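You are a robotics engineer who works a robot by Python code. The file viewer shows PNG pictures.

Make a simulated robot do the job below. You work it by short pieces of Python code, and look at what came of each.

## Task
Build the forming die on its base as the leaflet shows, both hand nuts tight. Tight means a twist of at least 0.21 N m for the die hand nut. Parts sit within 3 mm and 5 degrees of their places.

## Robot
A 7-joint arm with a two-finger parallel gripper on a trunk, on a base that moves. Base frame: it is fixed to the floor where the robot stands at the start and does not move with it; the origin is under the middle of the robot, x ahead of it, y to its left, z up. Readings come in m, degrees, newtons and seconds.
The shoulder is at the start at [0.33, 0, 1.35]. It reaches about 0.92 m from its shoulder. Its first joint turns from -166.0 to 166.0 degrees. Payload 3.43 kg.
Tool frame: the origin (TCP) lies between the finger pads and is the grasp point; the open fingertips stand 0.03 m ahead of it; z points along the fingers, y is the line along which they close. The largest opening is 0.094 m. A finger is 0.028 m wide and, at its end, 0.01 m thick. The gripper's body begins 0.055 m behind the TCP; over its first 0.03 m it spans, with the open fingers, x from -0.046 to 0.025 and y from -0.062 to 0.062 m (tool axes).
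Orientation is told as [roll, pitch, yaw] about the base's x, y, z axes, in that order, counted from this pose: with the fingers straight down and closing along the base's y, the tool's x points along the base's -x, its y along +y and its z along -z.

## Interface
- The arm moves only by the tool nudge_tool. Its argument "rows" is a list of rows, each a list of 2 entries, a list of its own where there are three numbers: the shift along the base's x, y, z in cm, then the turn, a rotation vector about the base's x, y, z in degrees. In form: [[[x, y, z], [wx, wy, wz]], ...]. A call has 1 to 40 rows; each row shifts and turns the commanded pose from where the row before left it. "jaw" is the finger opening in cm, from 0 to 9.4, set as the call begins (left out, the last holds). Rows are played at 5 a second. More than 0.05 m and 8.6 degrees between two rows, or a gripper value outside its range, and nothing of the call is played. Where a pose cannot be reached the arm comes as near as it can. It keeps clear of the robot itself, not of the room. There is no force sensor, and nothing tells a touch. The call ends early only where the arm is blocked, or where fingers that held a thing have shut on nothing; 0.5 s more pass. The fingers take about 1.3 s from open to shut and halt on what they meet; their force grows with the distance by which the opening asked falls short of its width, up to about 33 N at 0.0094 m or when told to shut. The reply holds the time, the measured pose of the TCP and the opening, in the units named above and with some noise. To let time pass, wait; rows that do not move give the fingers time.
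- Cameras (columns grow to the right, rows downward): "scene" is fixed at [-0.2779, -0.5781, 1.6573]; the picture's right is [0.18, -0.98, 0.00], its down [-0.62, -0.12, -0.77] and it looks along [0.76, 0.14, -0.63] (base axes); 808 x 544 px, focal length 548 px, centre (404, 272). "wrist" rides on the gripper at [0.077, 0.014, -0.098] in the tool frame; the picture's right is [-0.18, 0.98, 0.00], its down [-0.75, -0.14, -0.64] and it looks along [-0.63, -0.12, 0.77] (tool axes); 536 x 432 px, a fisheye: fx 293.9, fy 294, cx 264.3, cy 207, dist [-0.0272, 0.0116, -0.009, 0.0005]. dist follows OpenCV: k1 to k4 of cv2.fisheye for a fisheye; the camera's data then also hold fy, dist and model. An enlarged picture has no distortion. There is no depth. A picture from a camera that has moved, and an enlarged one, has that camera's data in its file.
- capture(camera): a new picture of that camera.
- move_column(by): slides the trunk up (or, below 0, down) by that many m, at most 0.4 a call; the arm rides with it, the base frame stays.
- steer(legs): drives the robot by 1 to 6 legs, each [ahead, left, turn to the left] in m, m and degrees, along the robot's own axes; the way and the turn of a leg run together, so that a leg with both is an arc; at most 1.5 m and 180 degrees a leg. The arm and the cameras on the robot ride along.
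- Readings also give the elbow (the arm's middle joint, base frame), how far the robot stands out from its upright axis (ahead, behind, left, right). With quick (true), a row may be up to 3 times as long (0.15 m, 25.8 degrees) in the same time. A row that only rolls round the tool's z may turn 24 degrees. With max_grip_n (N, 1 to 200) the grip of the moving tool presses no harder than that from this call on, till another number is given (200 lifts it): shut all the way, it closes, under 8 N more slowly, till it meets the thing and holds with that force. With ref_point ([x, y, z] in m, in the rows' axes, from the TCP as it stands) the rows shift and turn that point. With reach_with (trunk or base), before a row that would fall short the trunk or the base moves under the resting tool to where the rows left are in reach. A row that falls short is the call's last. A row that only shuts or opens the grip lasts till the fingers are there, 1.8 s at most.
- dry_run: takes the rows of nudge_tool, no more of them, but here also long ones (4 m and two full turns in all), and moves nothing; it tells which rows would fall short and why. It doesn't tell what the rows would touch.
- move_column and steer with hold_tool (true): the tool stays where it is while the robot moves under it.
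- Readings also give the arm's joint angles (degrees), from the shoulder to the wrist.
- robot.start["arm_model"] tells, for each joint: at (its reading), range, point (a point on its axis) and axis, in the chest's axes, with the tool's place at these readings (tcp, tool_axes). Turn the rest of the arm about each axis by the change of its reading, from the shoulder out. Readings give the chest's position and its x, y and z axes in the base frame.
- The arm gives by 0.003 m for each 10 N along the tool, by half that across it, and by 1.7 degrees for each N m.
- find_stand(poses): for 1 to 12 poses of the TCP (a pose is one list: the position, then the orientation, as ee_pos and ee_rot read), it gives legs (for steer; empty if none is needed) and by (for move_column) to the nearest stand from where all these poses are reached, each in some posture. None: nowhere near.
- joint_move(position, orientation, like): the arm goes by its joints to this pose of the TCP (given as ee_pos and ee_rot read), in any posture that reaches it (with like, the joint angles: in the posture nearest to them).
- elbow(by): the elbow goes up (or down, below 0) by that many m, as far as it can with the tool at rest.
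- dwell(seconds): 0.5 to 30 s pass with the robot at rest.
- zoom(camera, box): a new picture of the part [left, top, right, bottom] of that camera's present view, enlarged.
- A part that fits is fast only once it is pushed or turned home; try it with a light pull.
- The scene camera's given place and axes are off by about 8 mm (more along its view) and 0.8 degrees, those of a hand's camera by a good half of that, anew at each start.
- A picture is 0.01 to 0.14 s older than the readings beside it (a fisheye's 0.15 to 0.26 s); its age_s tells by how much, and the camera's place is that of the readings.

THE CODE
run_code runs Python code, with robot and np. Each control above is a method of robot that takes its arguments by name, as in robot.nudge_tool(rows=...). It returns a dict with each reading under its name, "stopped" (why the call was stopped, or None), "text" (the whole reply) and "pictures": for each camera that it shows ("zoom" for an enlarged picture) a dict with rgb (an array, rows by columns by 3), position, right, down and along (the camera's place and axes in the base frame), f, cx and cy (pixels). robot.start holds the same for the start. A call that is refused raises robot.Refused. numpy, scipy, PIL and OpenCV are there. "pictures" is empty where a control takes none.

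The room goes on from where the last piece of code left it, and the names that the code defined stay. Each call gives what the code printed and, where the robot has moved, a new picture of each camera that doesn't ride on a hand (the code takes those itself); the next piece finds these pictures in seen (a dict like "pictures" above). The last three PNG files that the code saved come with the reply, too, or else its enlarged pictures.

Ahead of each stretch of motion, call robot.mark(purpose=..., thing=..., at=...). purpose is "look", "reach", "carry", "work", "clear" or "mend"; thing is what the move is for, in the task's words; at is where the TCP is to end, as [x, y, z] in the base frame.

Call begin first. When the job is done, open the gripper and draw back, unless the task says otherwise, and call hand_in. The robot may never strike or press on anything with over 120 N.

Request:
begin()

```text
The code runs in /workdir/runs/start0.
t: 0.0
ee_pos: [0.7938, 0.2532, 1.1878]
ee_rot: [-0.1, 0.0, 0.1]
grip_width: 0.0939
joint angles: [-72.4, 79.5, 73.9, 107.9, 95.4, 108.4, 146.9]
elbow: [0.4741, 0.3417, 1.2919]
trunk travel left (down, up): [-0.545, 0.065]
robot x, y, heading: [-0.0015, -0.0049, -0.4]
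stands out: [0.842, 0.45, 0.417, 0.338]
chest position: [0.3297, 0.0006, 1.3485]
chest axes: [[1.0, 0.0, -0.0002], [0.0, 1.0, -0.0001], [0.0002, 0.0001, 1.0]]
at 0 s; pictures: scene
```

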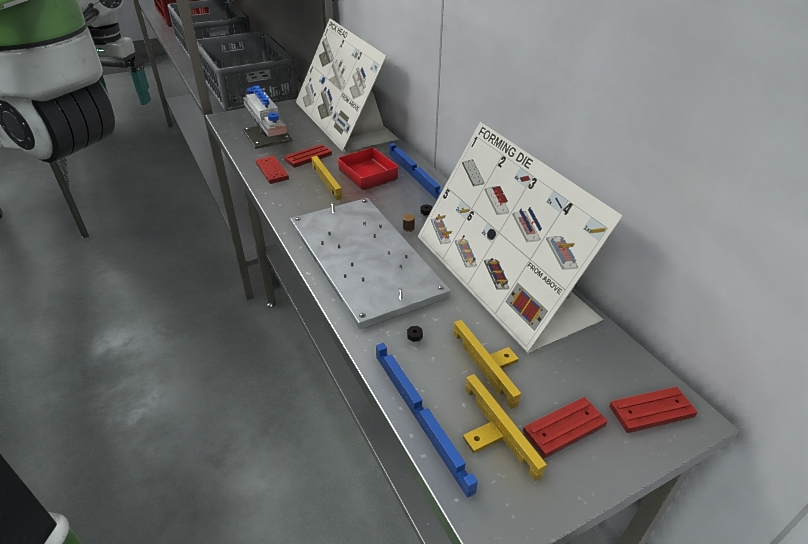

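```python
from PIL import Image
print(robot.start.keys())
print(robot.start['text'])
print(robot.start['arm_model'])
p=robot.start['pictures']['scene']
print({k:v for k,v in p.items() if k!='rgb'})
def zoom(box,name,cam='scene'):
    r=robot.zoom(camera=cam,box=box)
    z=r['pictures']['zoom']
    Image.fromarray(z['rgb']).save(name)
    return z
z1=zoom([410,110,630,360],'leaf.png')
print({k:(v if k!='rgb' else v.shape) for k,v in z1.items()})
```

```text
dict_keys(['stopped', 'text', 't', 'ee_pos', 'ee_rot', 'grip_width', 'joint angles', 'elbow', 'trunk travel left (down, up)', 'robot x, y, heading', 'stands out', 'chest position', 'chest axes', 'pictures', 'arm_model'])
t: 0.0
ee_pos: [0.7938, 0.2532, 1.1878]
ee_rot: [-0.1, 0.0, 0.1]
grip_width: 0.0939
joint angles: [-72.4, 79.5, 73.9, 107.9, 95.4, 108.4, 146.9]
elbow: [0.4741, 0.3417, 1.2919]
trunk travel left (down, up): [-0.545, 0.065]
robot x, y, heading: [-0.0015, -0.0049, -0.4]
stands out: [0.842, 0.45, 0.417, 0.338]
chest position: [0.3297, 0.0006, 1.3485]
chest axes: [[1.0, 0.0, -0.0002], [0.0, 1.0, -0.0001], [0.0002, 0.0001, 1.0]]
{'at': [-72.44, 79.5, 73.88, 107.91, 95.41, 108.41, 146.89], 'range': [[-164.0, 164.0], [-66.0, 124.0], [-147.0, 147.0], [2.0, 147.0], [-164.0, 164.0], [-115.0, 115.0], [-172.0, 172.0]], 'point': [[-0.0003, -0.0002, 0.1003], [-0.0002, -0.0002, 0.0003], [0.0328, 0.1042, -0.02], [0.1447, 0.3386, -0.057], [0.2498, 0.3147, -0.0271], [0.4629, 0.2529, 0.0436], [0.4629, 0.2529, -0.0264]], 'axis': [[0.0002, 0.0001, -1.0], [0.9534, -0.3017, 0.0001], [0.2966, 0.9375, -0.1821], [0.212, -0.2505, -0.9446], [0.7948, -0.5182, 0.3158], [0.5461, 0.8377, 0.0001], [0.0001, 0.0001, -1.0]], 'slides': [False, False, False, False, False, False, False], 'tcp': [0.4629, 0.2529, -0.1614], 'tool_axes': [[-1.0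, -0.0001, -0.0001], [-0.0001, 1.0, 0.0001], [0.0001, 0.0001, -1.0]]}
{'position': array([-0.2779, -0.5781,  1.6573]), 'right': array([ 0.1849, -0.9828,  0.    ]), 'down': array([-0.6231, -0.1172, -0.7733]), 'along': array([ 0.76 ,  0.143, -0.634]), 'f': 547.7, 'cx': 404.0, 'cy': 272.0, 'age_s': 0.03}
{'position': array([-0.2779, -0.5781,  1.6573]), 'right': array([ 0.1849, -0.9828,  0.    ]), 'down': array([-0.6231, -0.1172, -0.7733]), 'along': array([ 0.76 ,  0.143, -0.634]), 'f': 1191.8, 'cx': 151.6, 'cy': 352.5, 'age_s': 0.03, 'rgb': (544, 808, 3)}
at 0 s; pictures: leaf.png
```

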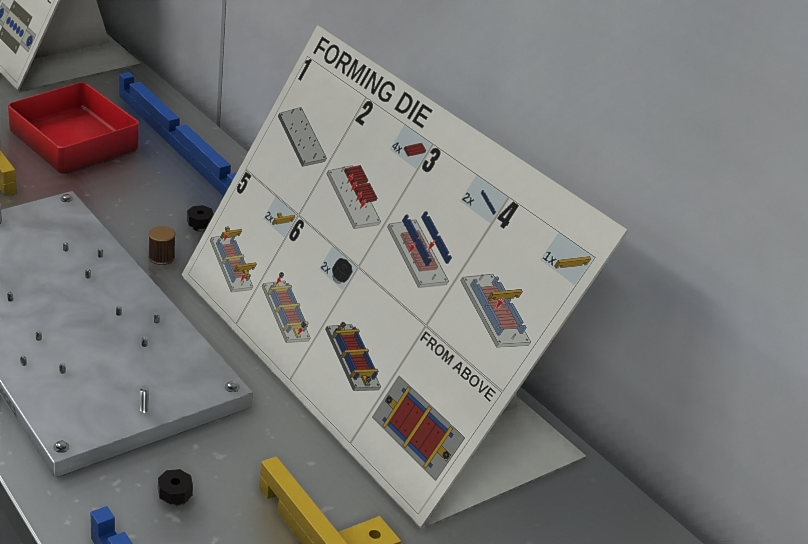

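```python
import cv2
za=zoom([455,140,565,240],'a.png')
zb=zoom([510,185,620,285],'b.png')
zc=zoom([420,185,520,285],'c.png')
```

```text
at 0 s; pictures: a.png, b.png, c.png
```

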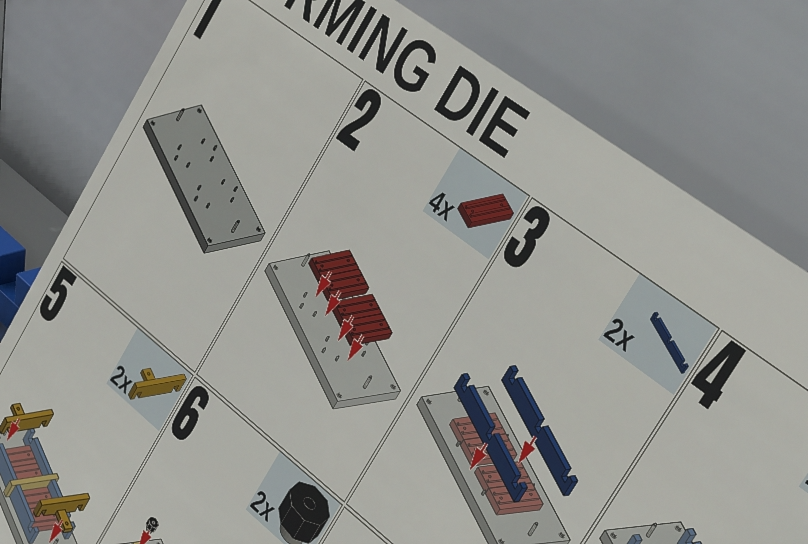

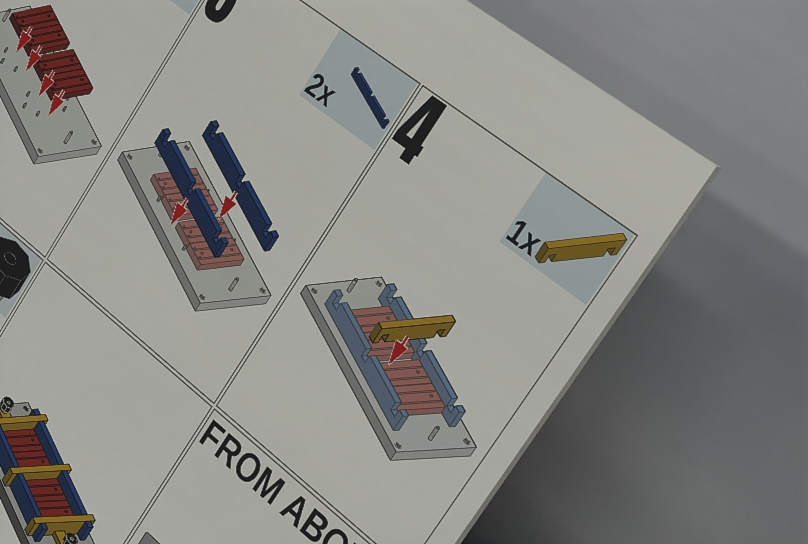

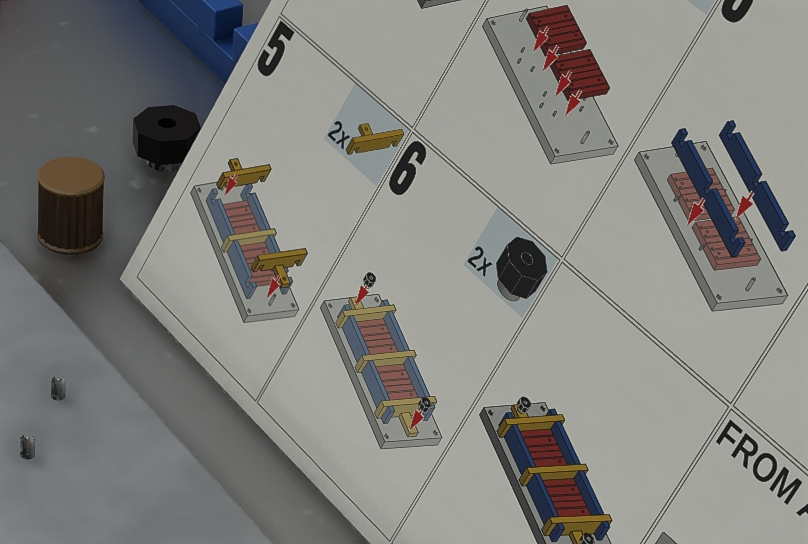

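```python
zd=zoom([470,245,570,336],'a.png')
ze=zoom([285,190,455,335],'b.png')
zf=zoom([240,110,450,240],'c.png')
```

```text
at 0 s; pictures: a.png, b.png, c.png
```

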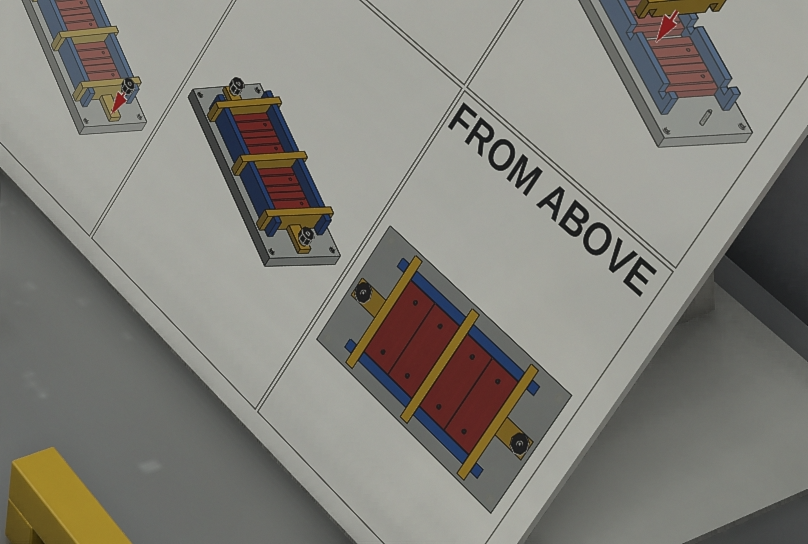

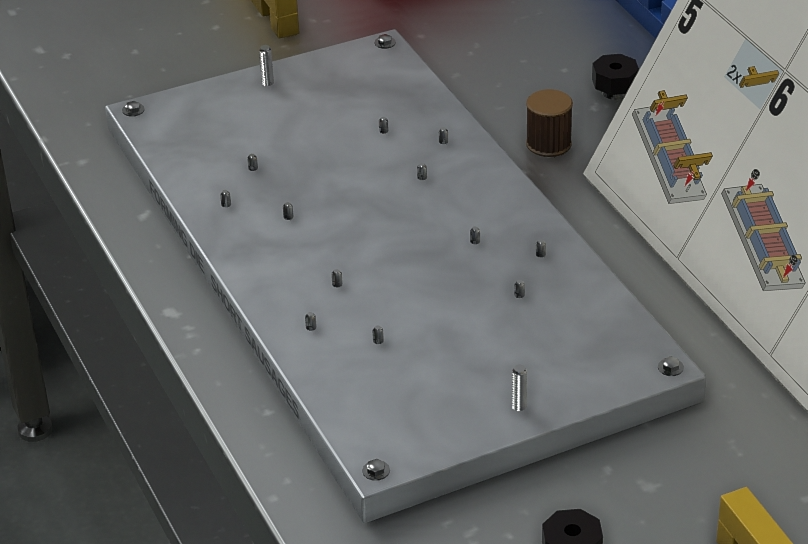

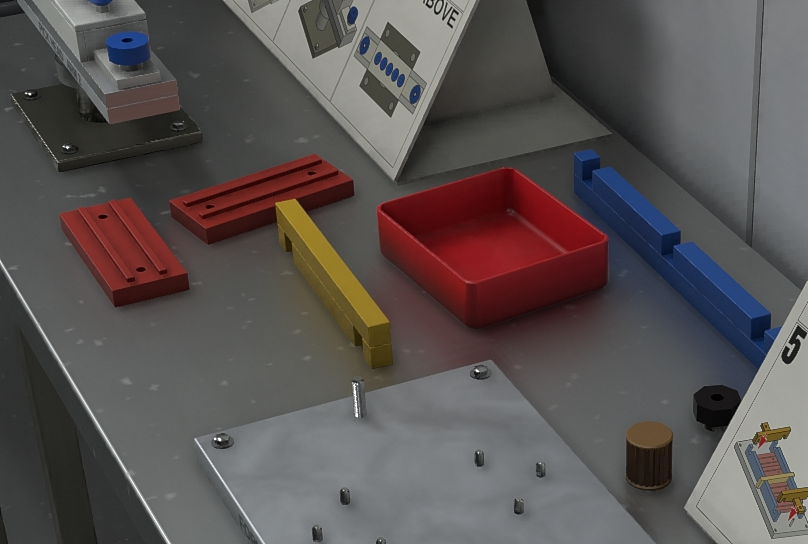

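```python
zg=zoom([360,310,560,505],'a.png')
zh=zoom([510,360,710,480],'b.png')
zi=zoom([230,10,400,160],'c.png')
```

```text
at 0 s; pictures: a.png, b.png, c.png
```

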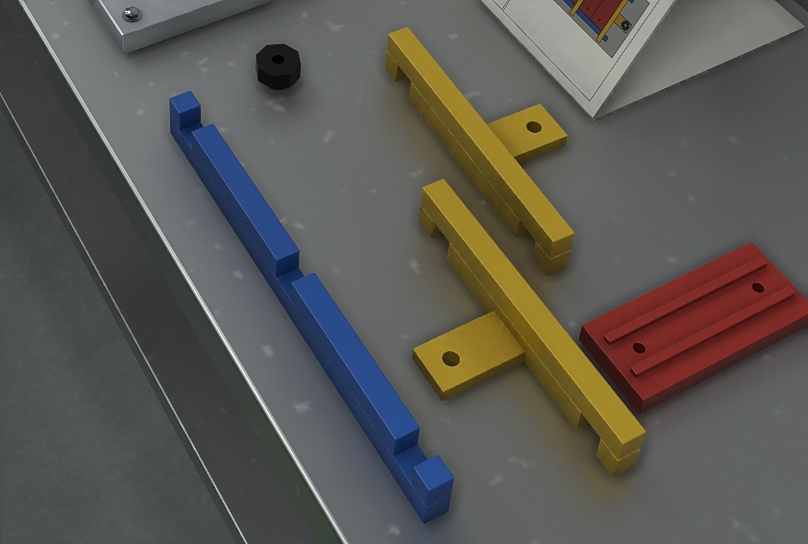

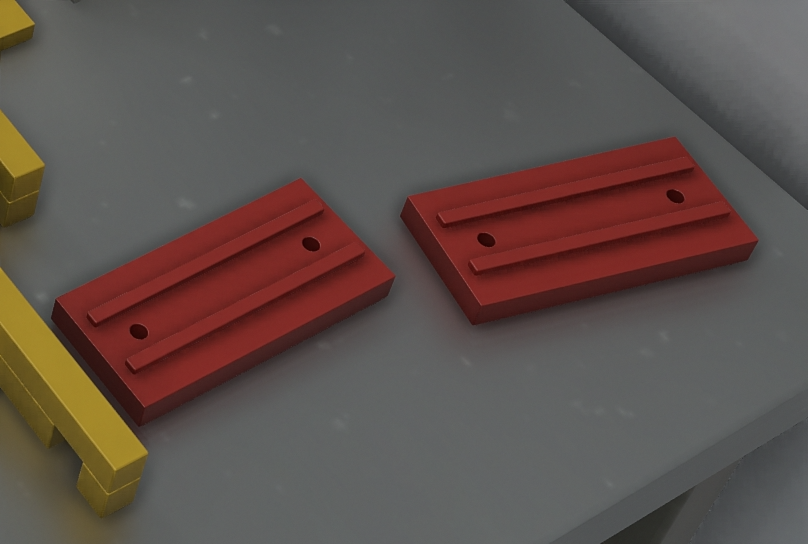

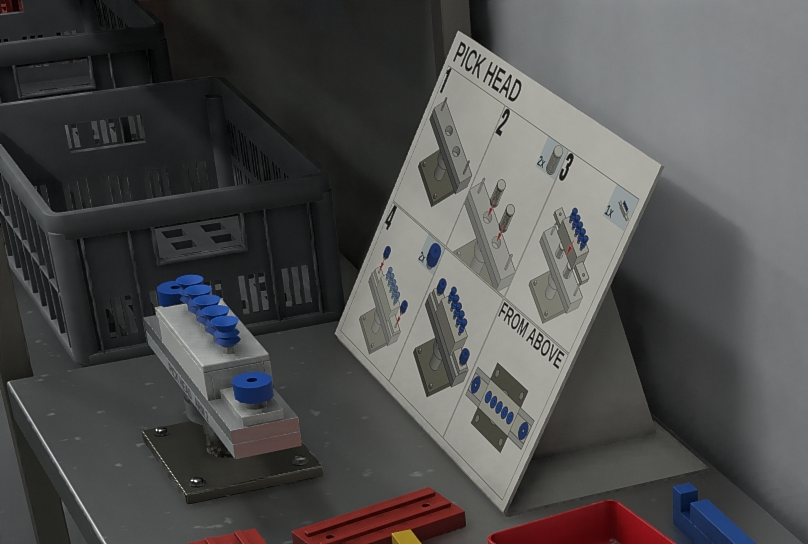

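```python
r=robot.capture(camera='wrist')
w0=r['pictures']['wrist']
print({k:(v if k!='rgb' else v.shape) for k,v in w0.items()})
Image.fromarray(w0['rgb']).resize((1072,864),Image.LANCZOS).save('a.png')
S=robot.start['pictures']['scene']
Image.fromarray(S['rgb']).resize((1616,1088),Image.LANCZOS).save('b.png')
print(r['text'])
```

```text
{'position': array([0.7165, 0.2668, 1.2861]), 'right': array([1.835e-01, 9.830e-01, 2.000e-04]), 'down': array([ 0.7542, -0.141 ,  0.6414]), 'along': array([ 0.6305, -0.1176, -0.7673]), 'f': 293.9, 'cx': 264.3, 'cy': 207.0, 'fy': 294.0, 'dist': array([-0.0272,  0.0116, -0.009 ,  0.0005]), 'model': 'fisheye', 'age_s': 0.245, 'rgb': (432, 536, 3)}
taken
at 0 s; pictures: a.png, b.png
```

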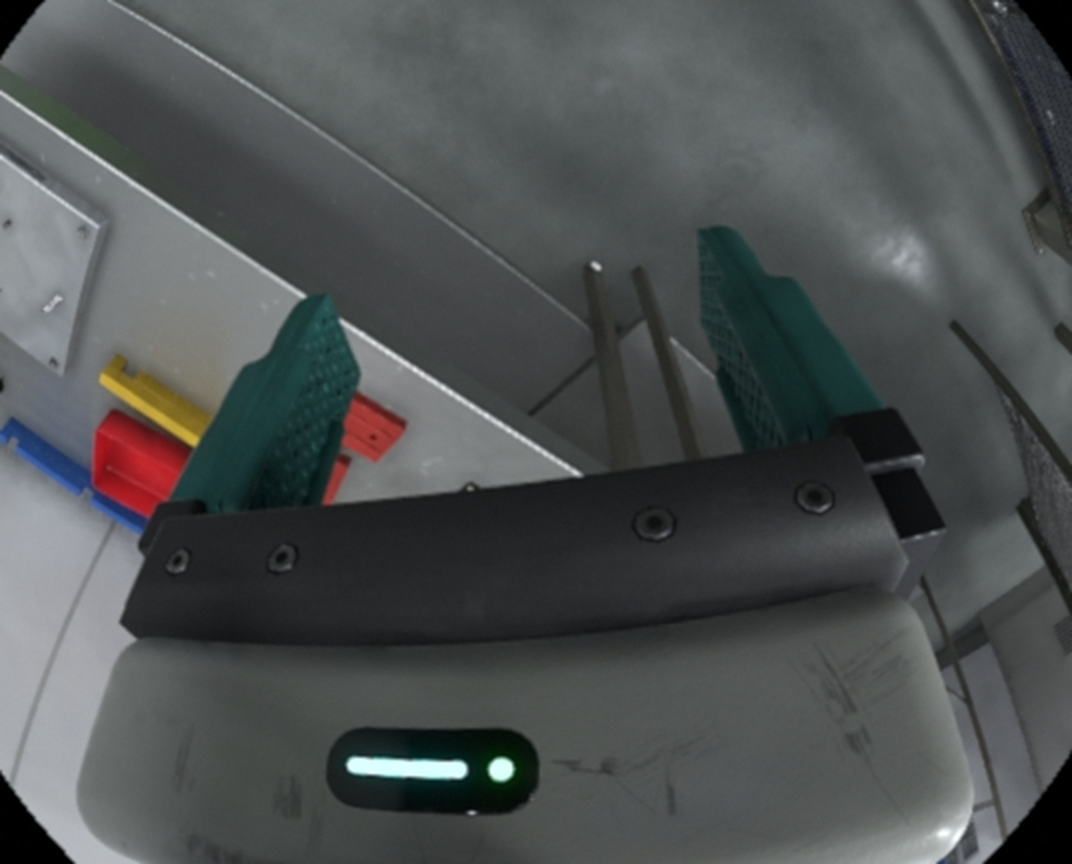

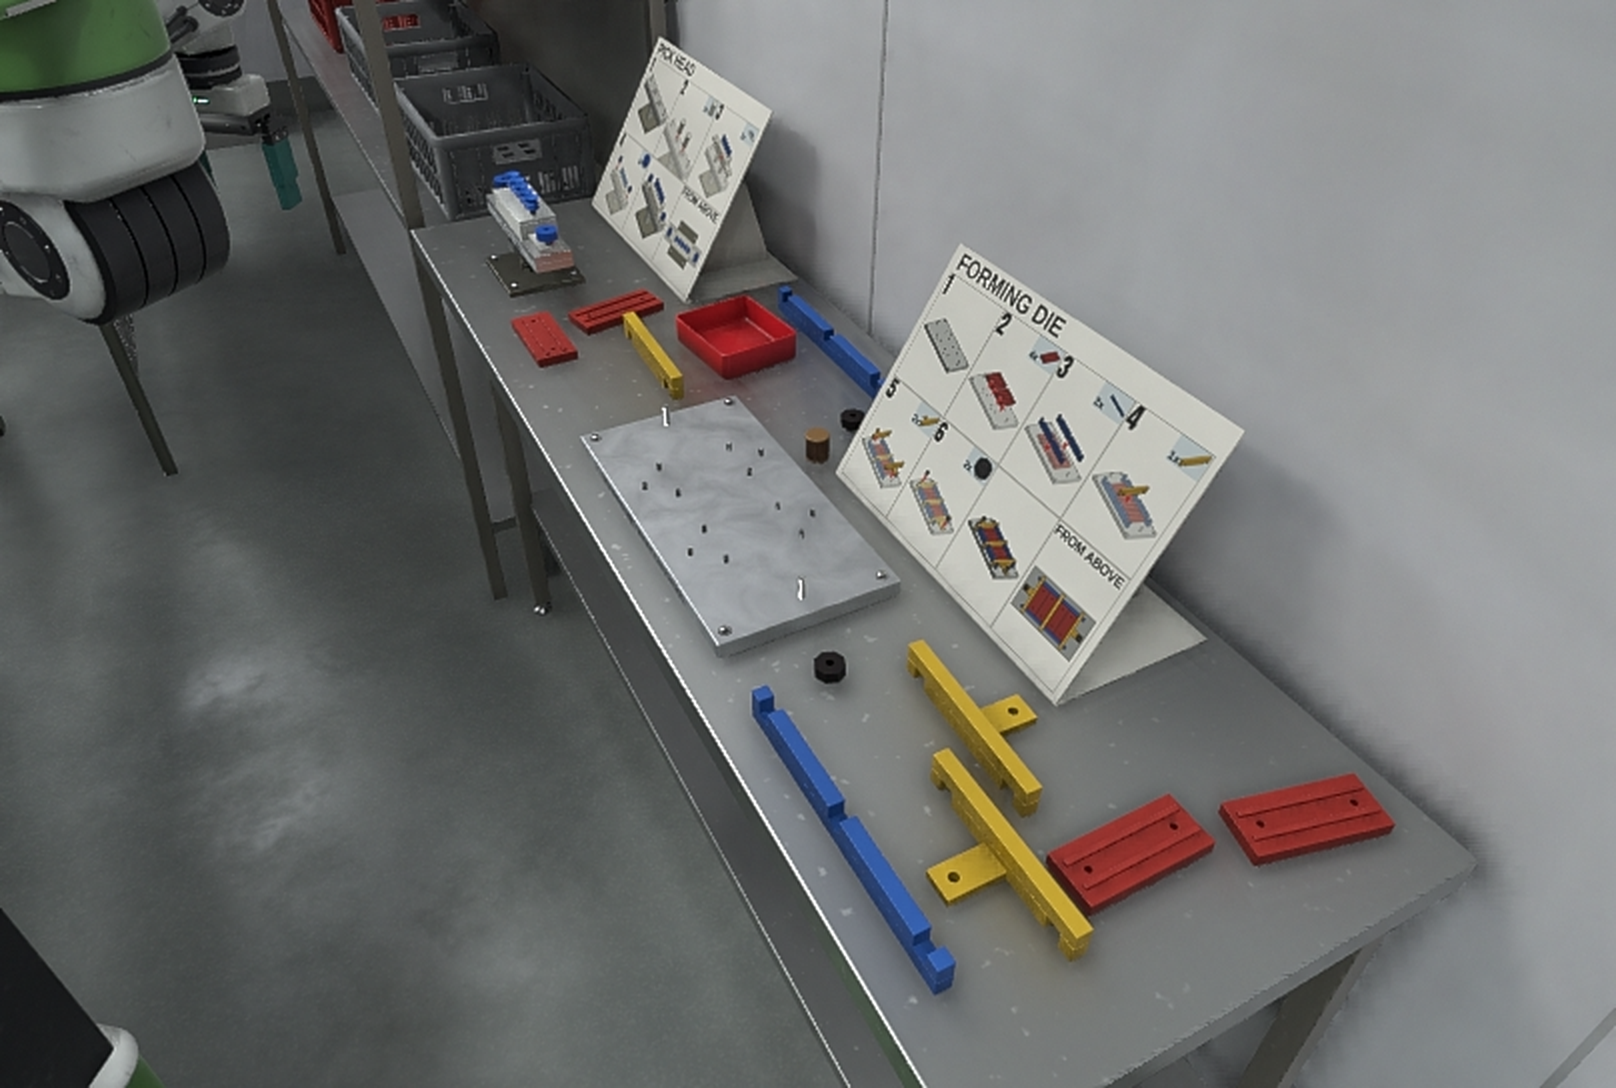

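```python
def ray(P,u,v):
    x=(u-P['cx'])/P['f']; y=(v-P['cy'])/P.get('fy',P['f'])
    if P.get('model')=='fisheye':
        td=np.hypot(x,y); k=P['dist']; th=td
        for i in range(20):
            f=th*(1+k[0]*th**2+k[1]*th**4+k[2]*th**6+k[3]*th**8)-td
            df=1+3*k[0]*th**2+5*k[1]*th**4+7*k[2]*th**6+9*k[3]*th**8
            th-=f/df
        s=np.sin(th)/max(td,1e-9)
        d=np.array([x*s,y*s,np.cos(th)])
    else:
        d=np.array([x,y,1.0])
    R=np.array([P['right'],P['down'],P['along']]).T
    d=R@d
    return np.array(P['position'],float), d/np.linalg.norm(d)
def proj(P,X):
    X=np.atleast_2d(X)
    R=np.array([P['right'],P['down'],P['along']])
    c=(X-P['position'])@R.T
    if P.get('model')=='fisheye':
        r=np.hypot(c[:,0],c[:,1]); th=np.arctan2(r,c[:,2]); k=P['dist']
        td=th*(1+k[0]*th**2+k[1]*th**4+k[2]*th**6+k[3]*th**8)
        x=c[:,0]/np.maximum(r,1e-9)*td; y=c[:,1]/np.maximum(r,1e-9)*td
    else:
        x=c[:,0]/c[:,2]; y=c[:,1]/c[:,2]
    return np.stack([x*P['f']+P['cx'], y*P.get('fy',P['f'])+P['cy']],1)
def onz(P,u,v,z):
    o,d=ray(P,u,v); return o+d*(z-o[2])/d[2]
def tri(obs):
    A=np.zeros((3,3)); b=np.zeros(3); rs=[ray(*o) for o in obs]
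    for o,d in rs:
        M=np.eye(3)-np.outer(d,d); A+=M; b+=M@o
    X=np.linalg.solve(A,b)
    return X,[float(np.linalg.norm(np.cross(X-o,d))) for o,d in rs]
np.set_printoptions(precision=4,suppress=True,linewidth=150)
wz0=zoom([0,80,130,210],'a.png','wrist')
print({k:(v if k!='rgb' else v.shape) for k,v in wz0.items()})
```

```text
{'position': array([0.7165, 0.2668, 1.2861]), 'right': array([0.1835, 0.983 , 0.0002]), 'down': array([ 0.7542, -0.141 ,  0.6414]), 'along': array([ 0.6305, -0.1176, -0.7673]), 'f': 543.8, 'cx': 804.7, 'cy': 457.0, 'age_s': 0.245, 'rgb': (536, 536, 3)}
at 0 s; pictures: a.png
```

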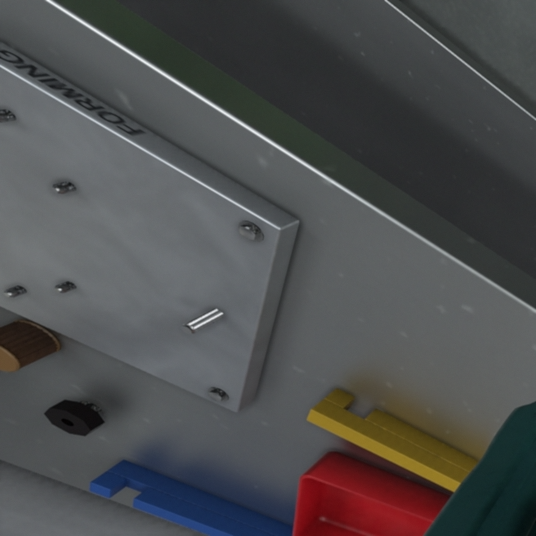

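```python
for n,a,b in [('cornerFL',(106,106),(279,229)),('cornerFR',(396,29),(238,411)),('stud top',(265,48),(188,328)),('stud base',(266,84),(221,313)),('boltL',(132,105),(248,232)),('boltR',(384,39),(216,394)),('nut',(616,66),(68,422))]:
    print(n,tri([(ze,*a),(wz0,*b)]))
```

```text
cornerFL (array([ 0.7668, -0.0993,  0.9112]), [0.0011634082931489052, 0.0011634082931488365])
cornerFR (array([ 0.8939, -0.2607,  0.9072]), [0.00466383445617069, 0.004663834456170807])
stud top (array([ 0.812 , -0.1942,  0.936 ]), [0.0035650586781256935, 0.0035650586781254107])
stud base (array([ 0.8124, -0.193 ,  0.9089]), [0.002398029795044799, 0.0023980297950448237])
boltL (array([ 0.7647, -0.1179,  0.9151]), [0.0017836767753384658, 0.0017836767753386163])
boltR (array([ 0.8735, -0.2576,  0.9116]), [0.004318604655303032, 0.0043186046553031175])
nut (array([ 0.8768, -0.4165,  0.9065]), [0.00442879486031638, 0.004428794860316339])
at 0 s; pictures: none, as the robot has not moved
```

```python
def rect(P,z,x0,x1,y0,y1,res,ang=0,org=(0,0)):
    # top view: columns = u axis, rows = -v axis, (u,v) rotated by ang about org
    us=np.arange(x0,x1,res); vs=np.arange(y1,y0,-res)
    U,V=np.meshgrid(us,vs); c,s=np.cos(np.radians(ang)),np.sin(np.radians(ang))
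    X=np.stack([org[0]+c*U-s*V,org[1]+s*U+c*V,np.full(U.shape,z)],-1).reshape(-1,3)
    p=proj(P,X).astype(np.float32).reshape(U.shape+(2,))
    return cv2.remap(P['rgb'],p[...,0],p[...,1],cv2.INTER_CUBIC)
im=rect(S,0.90,-0.5,1.6,-1.4,0.6,0.002).copy()
for x in np.arange(-0.4,1.6,0.2):
    c=int((x+0.5)/0.002); cv2.line(im,(c,0),(c,im.shape[0]),(0,255,255),1); cv2.putText(im,'%.1f'%x,(c+2,12),0,0.4,(255,255,0))
for y in np.arange(-1.4,0.6,0.2):
    c=int((0.6-y)/0.002); cv2.line(im,(0,c),(im.shape[1],c),(0,255,255),1); cv2.putText(im,'%.1f'%y,(2,c-2),0,0.4,(255,255,0))
Image.fromarray(im).save('a.png')
for n,a in [('FL',(106,106)),('FR',(396,29)),('NL',(364,498)),('NR',(704,376))]: print(n,onz(ze,*a,0.91))
```

```text
FL [ 0.7703 -0.0987  0.91  ]
FR [ 0.8975 -0.2621  0.91  ]
NL [ 0.4498 -0.3533  0.91  ]
NR [ 0.577  -0.5139  0.91  ]
at 0 s; pictures: a.png
```

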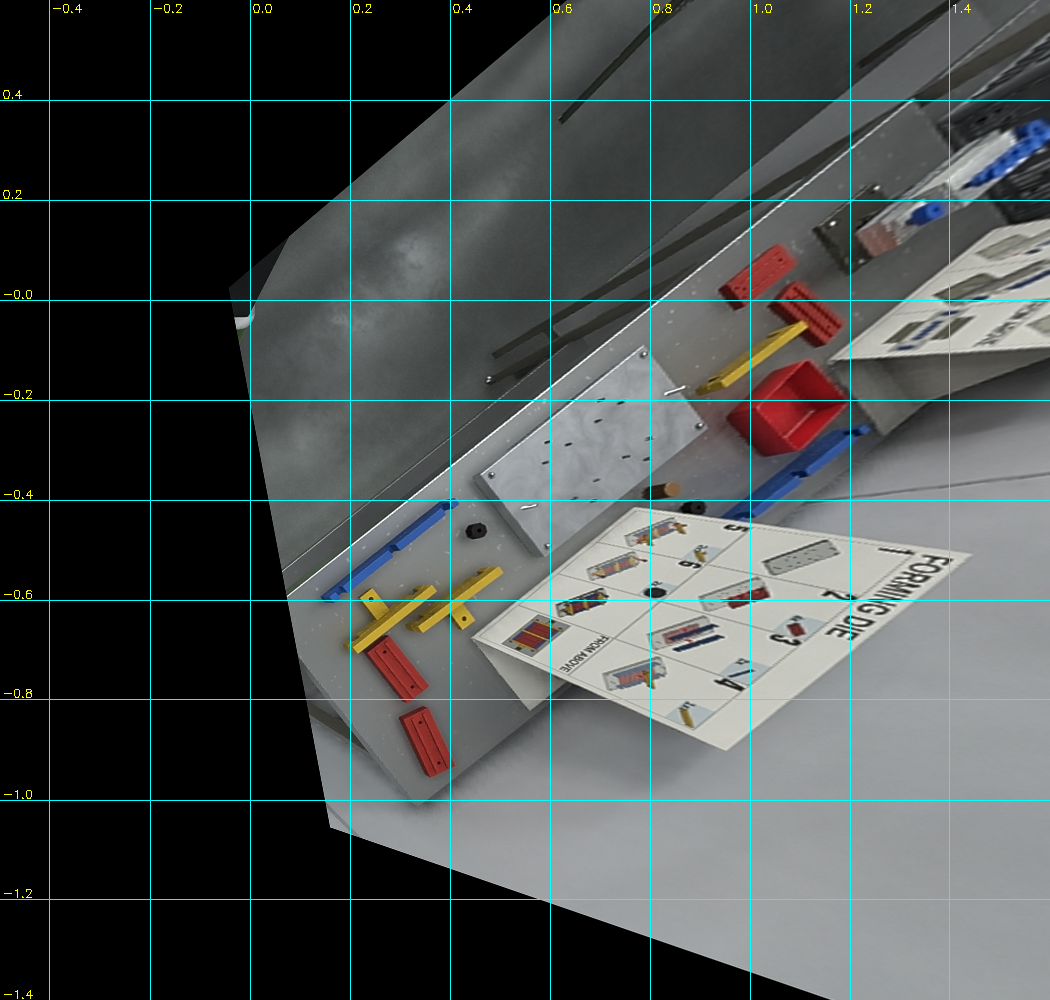

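```python
import time
def mosaic(cam,box,k=6):
    # sharp pinhole mosaic of scene camera
    l,t,r_,b=box
    W,H=int((r_-l)*k),int((b-t)*k)
    out=np.zeros((H,W,3),np.uint8)
    base=None
    bw,bh=808/k,544/k
    y=t
    while y<b:
        x=l
        while x<r_:
            xx=min(x,808-bw); yy=min(y,544-bh)
            z=robot.zoom(camera=cam,box=[int(xx),int(yy),int(xx+bw),int(yy+bh)])['pictures']['zoom']
            if base is None:
                base={kk:z[kk] for kk in ['position','right','down','along']}
                base['f']=547.7*k; base['cx']=(404-l)*k; base['cy']=(272-t)*k
            s=base['f']/z['f']
            M=np.array([[s,0,base['cx']-s*z['cx']],[0,s,base['cy']-s*z['cy']]])
            w=cv2.warpAffine(z['rgb'],M,(W,H),flags=cv2.INTER_CUBIC)
            m=cv2.warpAffine(np.ones(z['rgb'].shape[:2],np.uint8),M,(W,H),flags=cv2.INTER_NEAREST)
            m=cv2.erode(m,np.ones((5,5),np.uint8))
            out[m>0]=w[m>0]
            x+=bw-4
        y+=bh-4
    base['rgb']=out
    return base
t0=time.time()
SM=mosaic('scene',[230,110,750,520])
print(time.time()-t0,SM['rgb'].shape)
O0=np.array([0.6737,-0.307]); A0=38.3
im=rect(SM,0.905,-0.75,0.0,-0.38,0.2,0.0005,A0,O0); Image.fromarray(im).save('a.png')
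im=rect(SM,0.905,-0.05,0.7,-0.38,0.2,0.0005,A0,O0); Image.fromarray(im).save('b.png')
# leaflet
src=np.float32([[480,122],[622,215],[529,350],[418,236]]); src=(src-[230,110])*6
Hm=cv2.getPerspectiveTransform(np.float32(src),np.float32([[0,0],[1800,0],[1800,1270],[0,1270]]))
leaf=cv2.warpPerspective(SM['rgb'],Hm,(1800,1270),flags=cv2.INTER_CUBIC)
Image.fromarray(leaf).save('c.png')
```

```text
19.148640394210815 (2460, 3120, 3)
at 0 s; pictures: a.png, b.png, c.png
```

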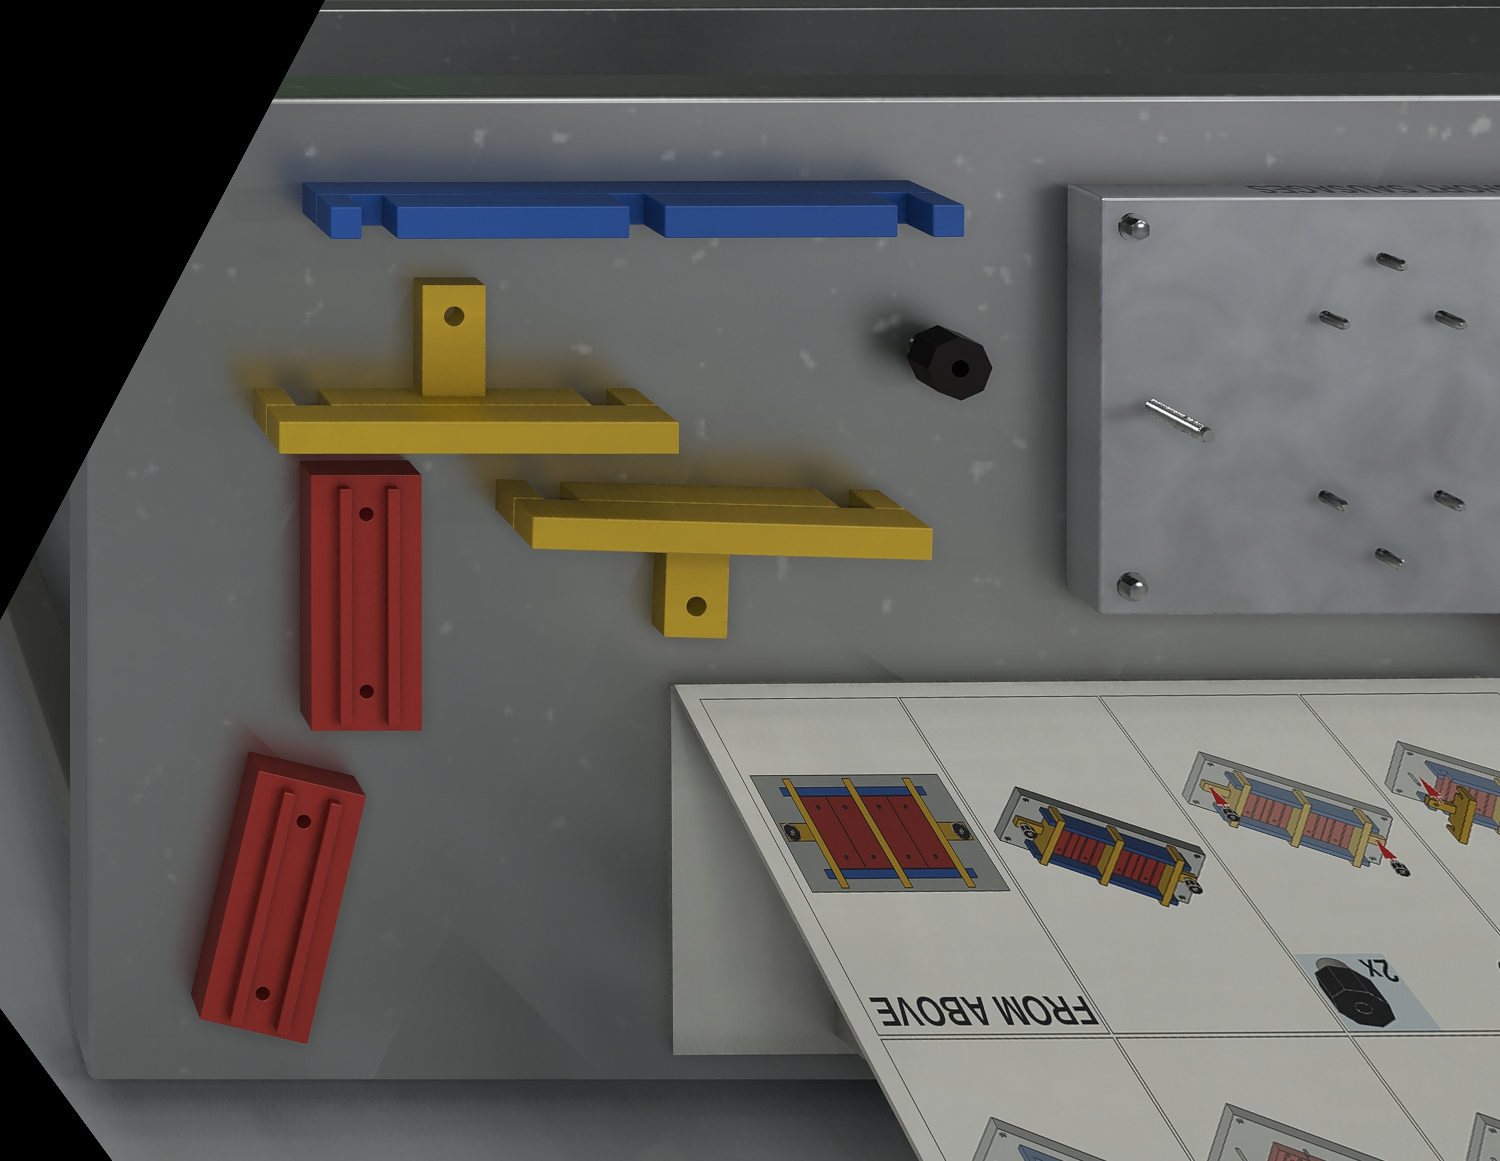

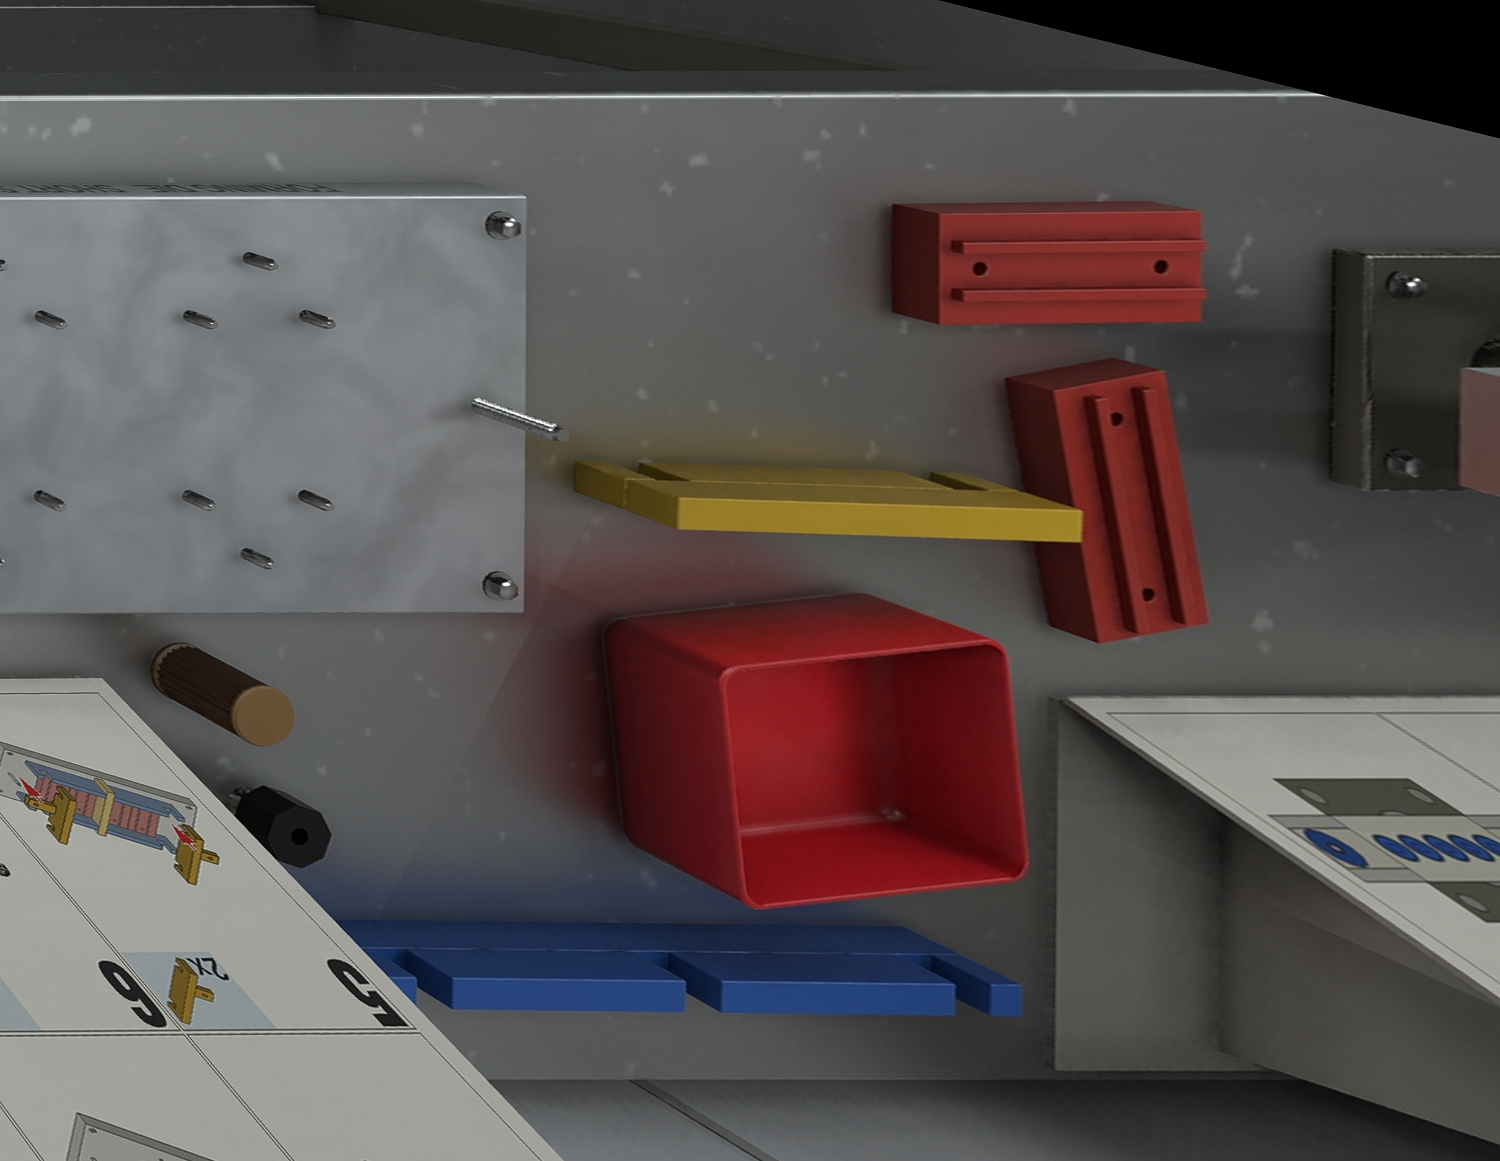

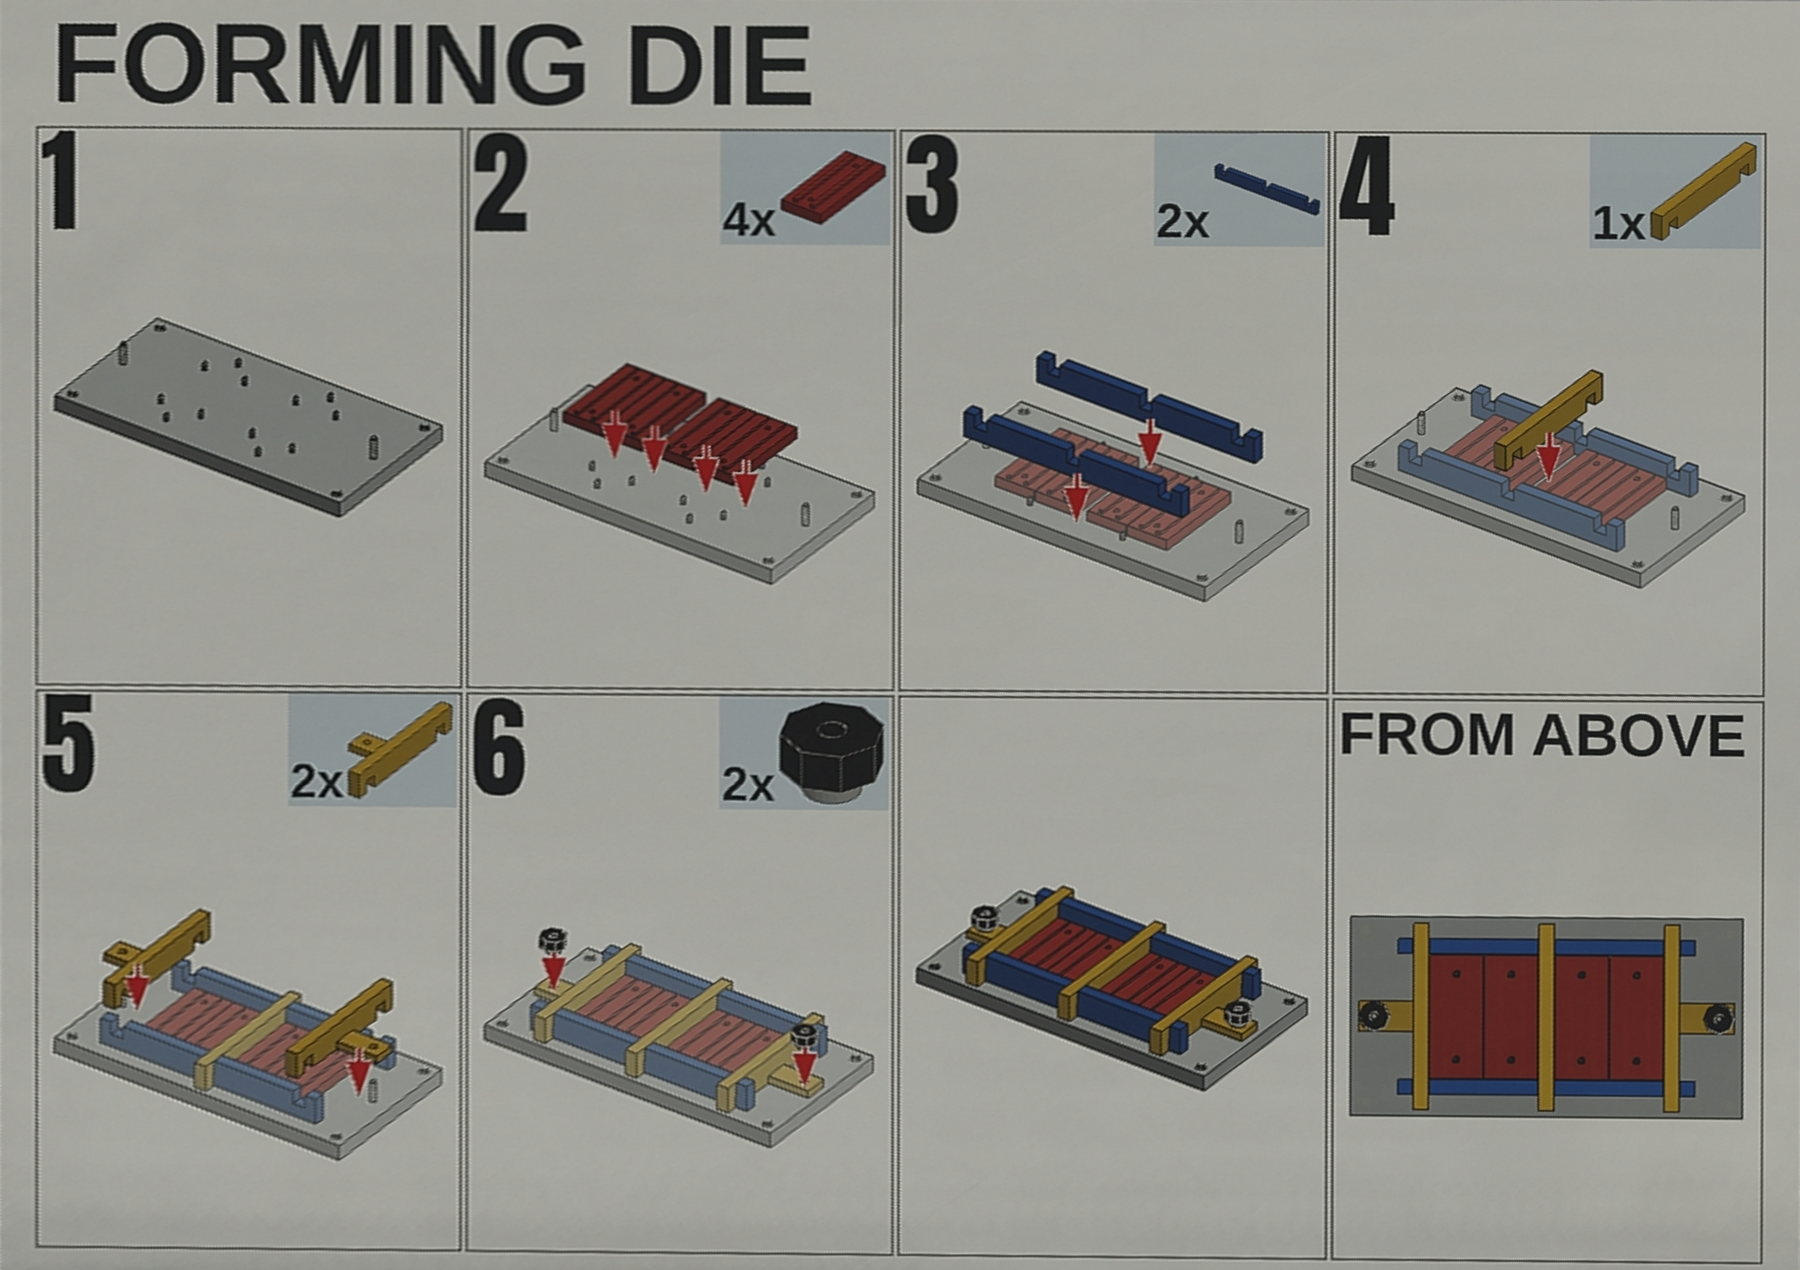

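```python
def crop(P,X,half,scale=1):
    c=proj(P,X)[0]; l,t=int(c[0]-half[0]),int(c[1]-half[1])
    M=np.array([[scale,0,-l*scale+(scale-1)/2],[0,scale,-t*scale+(scale-1)/2]],float)
    Q=dict(P); Q['rgb']=cv2.warpAffine(P['rgb'],M,(int(2*half[0]*scale),int(2*half[1]*scale)),flags=cv2.INTER_CUBIC)
    Q['f']=P['f']*scale; Q['cx']=P['cx']*scale+M[0,2]; Q['cy']=P['cy']*scale+M[1,2]
    return Q
def Rz(a):
    c,s=np.cos(np.radians(a)),np.sin(np.radians(a)); return np.array([[c,-s,0],[s,c,0],[0,0,1]])
def T2B(p): return np.asarray(p,float)@Rz(A0).T+np.array([O0[0],O0[1],0])
def B2T(p): return (np.asarray(p,float)-np.array([O0[0],O0[1],0]))@Rz(A0)
a=crop(SM,T2B([-0.567,-0.10,0.905]),(290,210),2)['rgb']
b=np.vstack([crop(SM,T2B([-0.277,0.02,0.905]),(70,70),3)['rgb'],crop(SM,T2B([-0.18,0,0.925]),(70,70),3)['rgb']])
b=(255*(b/255.)**0.6).astype(np.uint8)
Image.fromarray(np.hstack([a,b])).save('a.png')
f1=zoom([70,130,200,260],'x.png','wrist'); f2=zoom([330,100,460,230],'x.png','wrist')
Image.fromarray(np.hstack([f1['rgb'],f2['rgb']])).save('b.png')
import os; os.remove('x.png')
f3=zoom([60,0,220,110],'c.png')
```

```text
at 0 s; pictures: a.png, b.png, c.png
```

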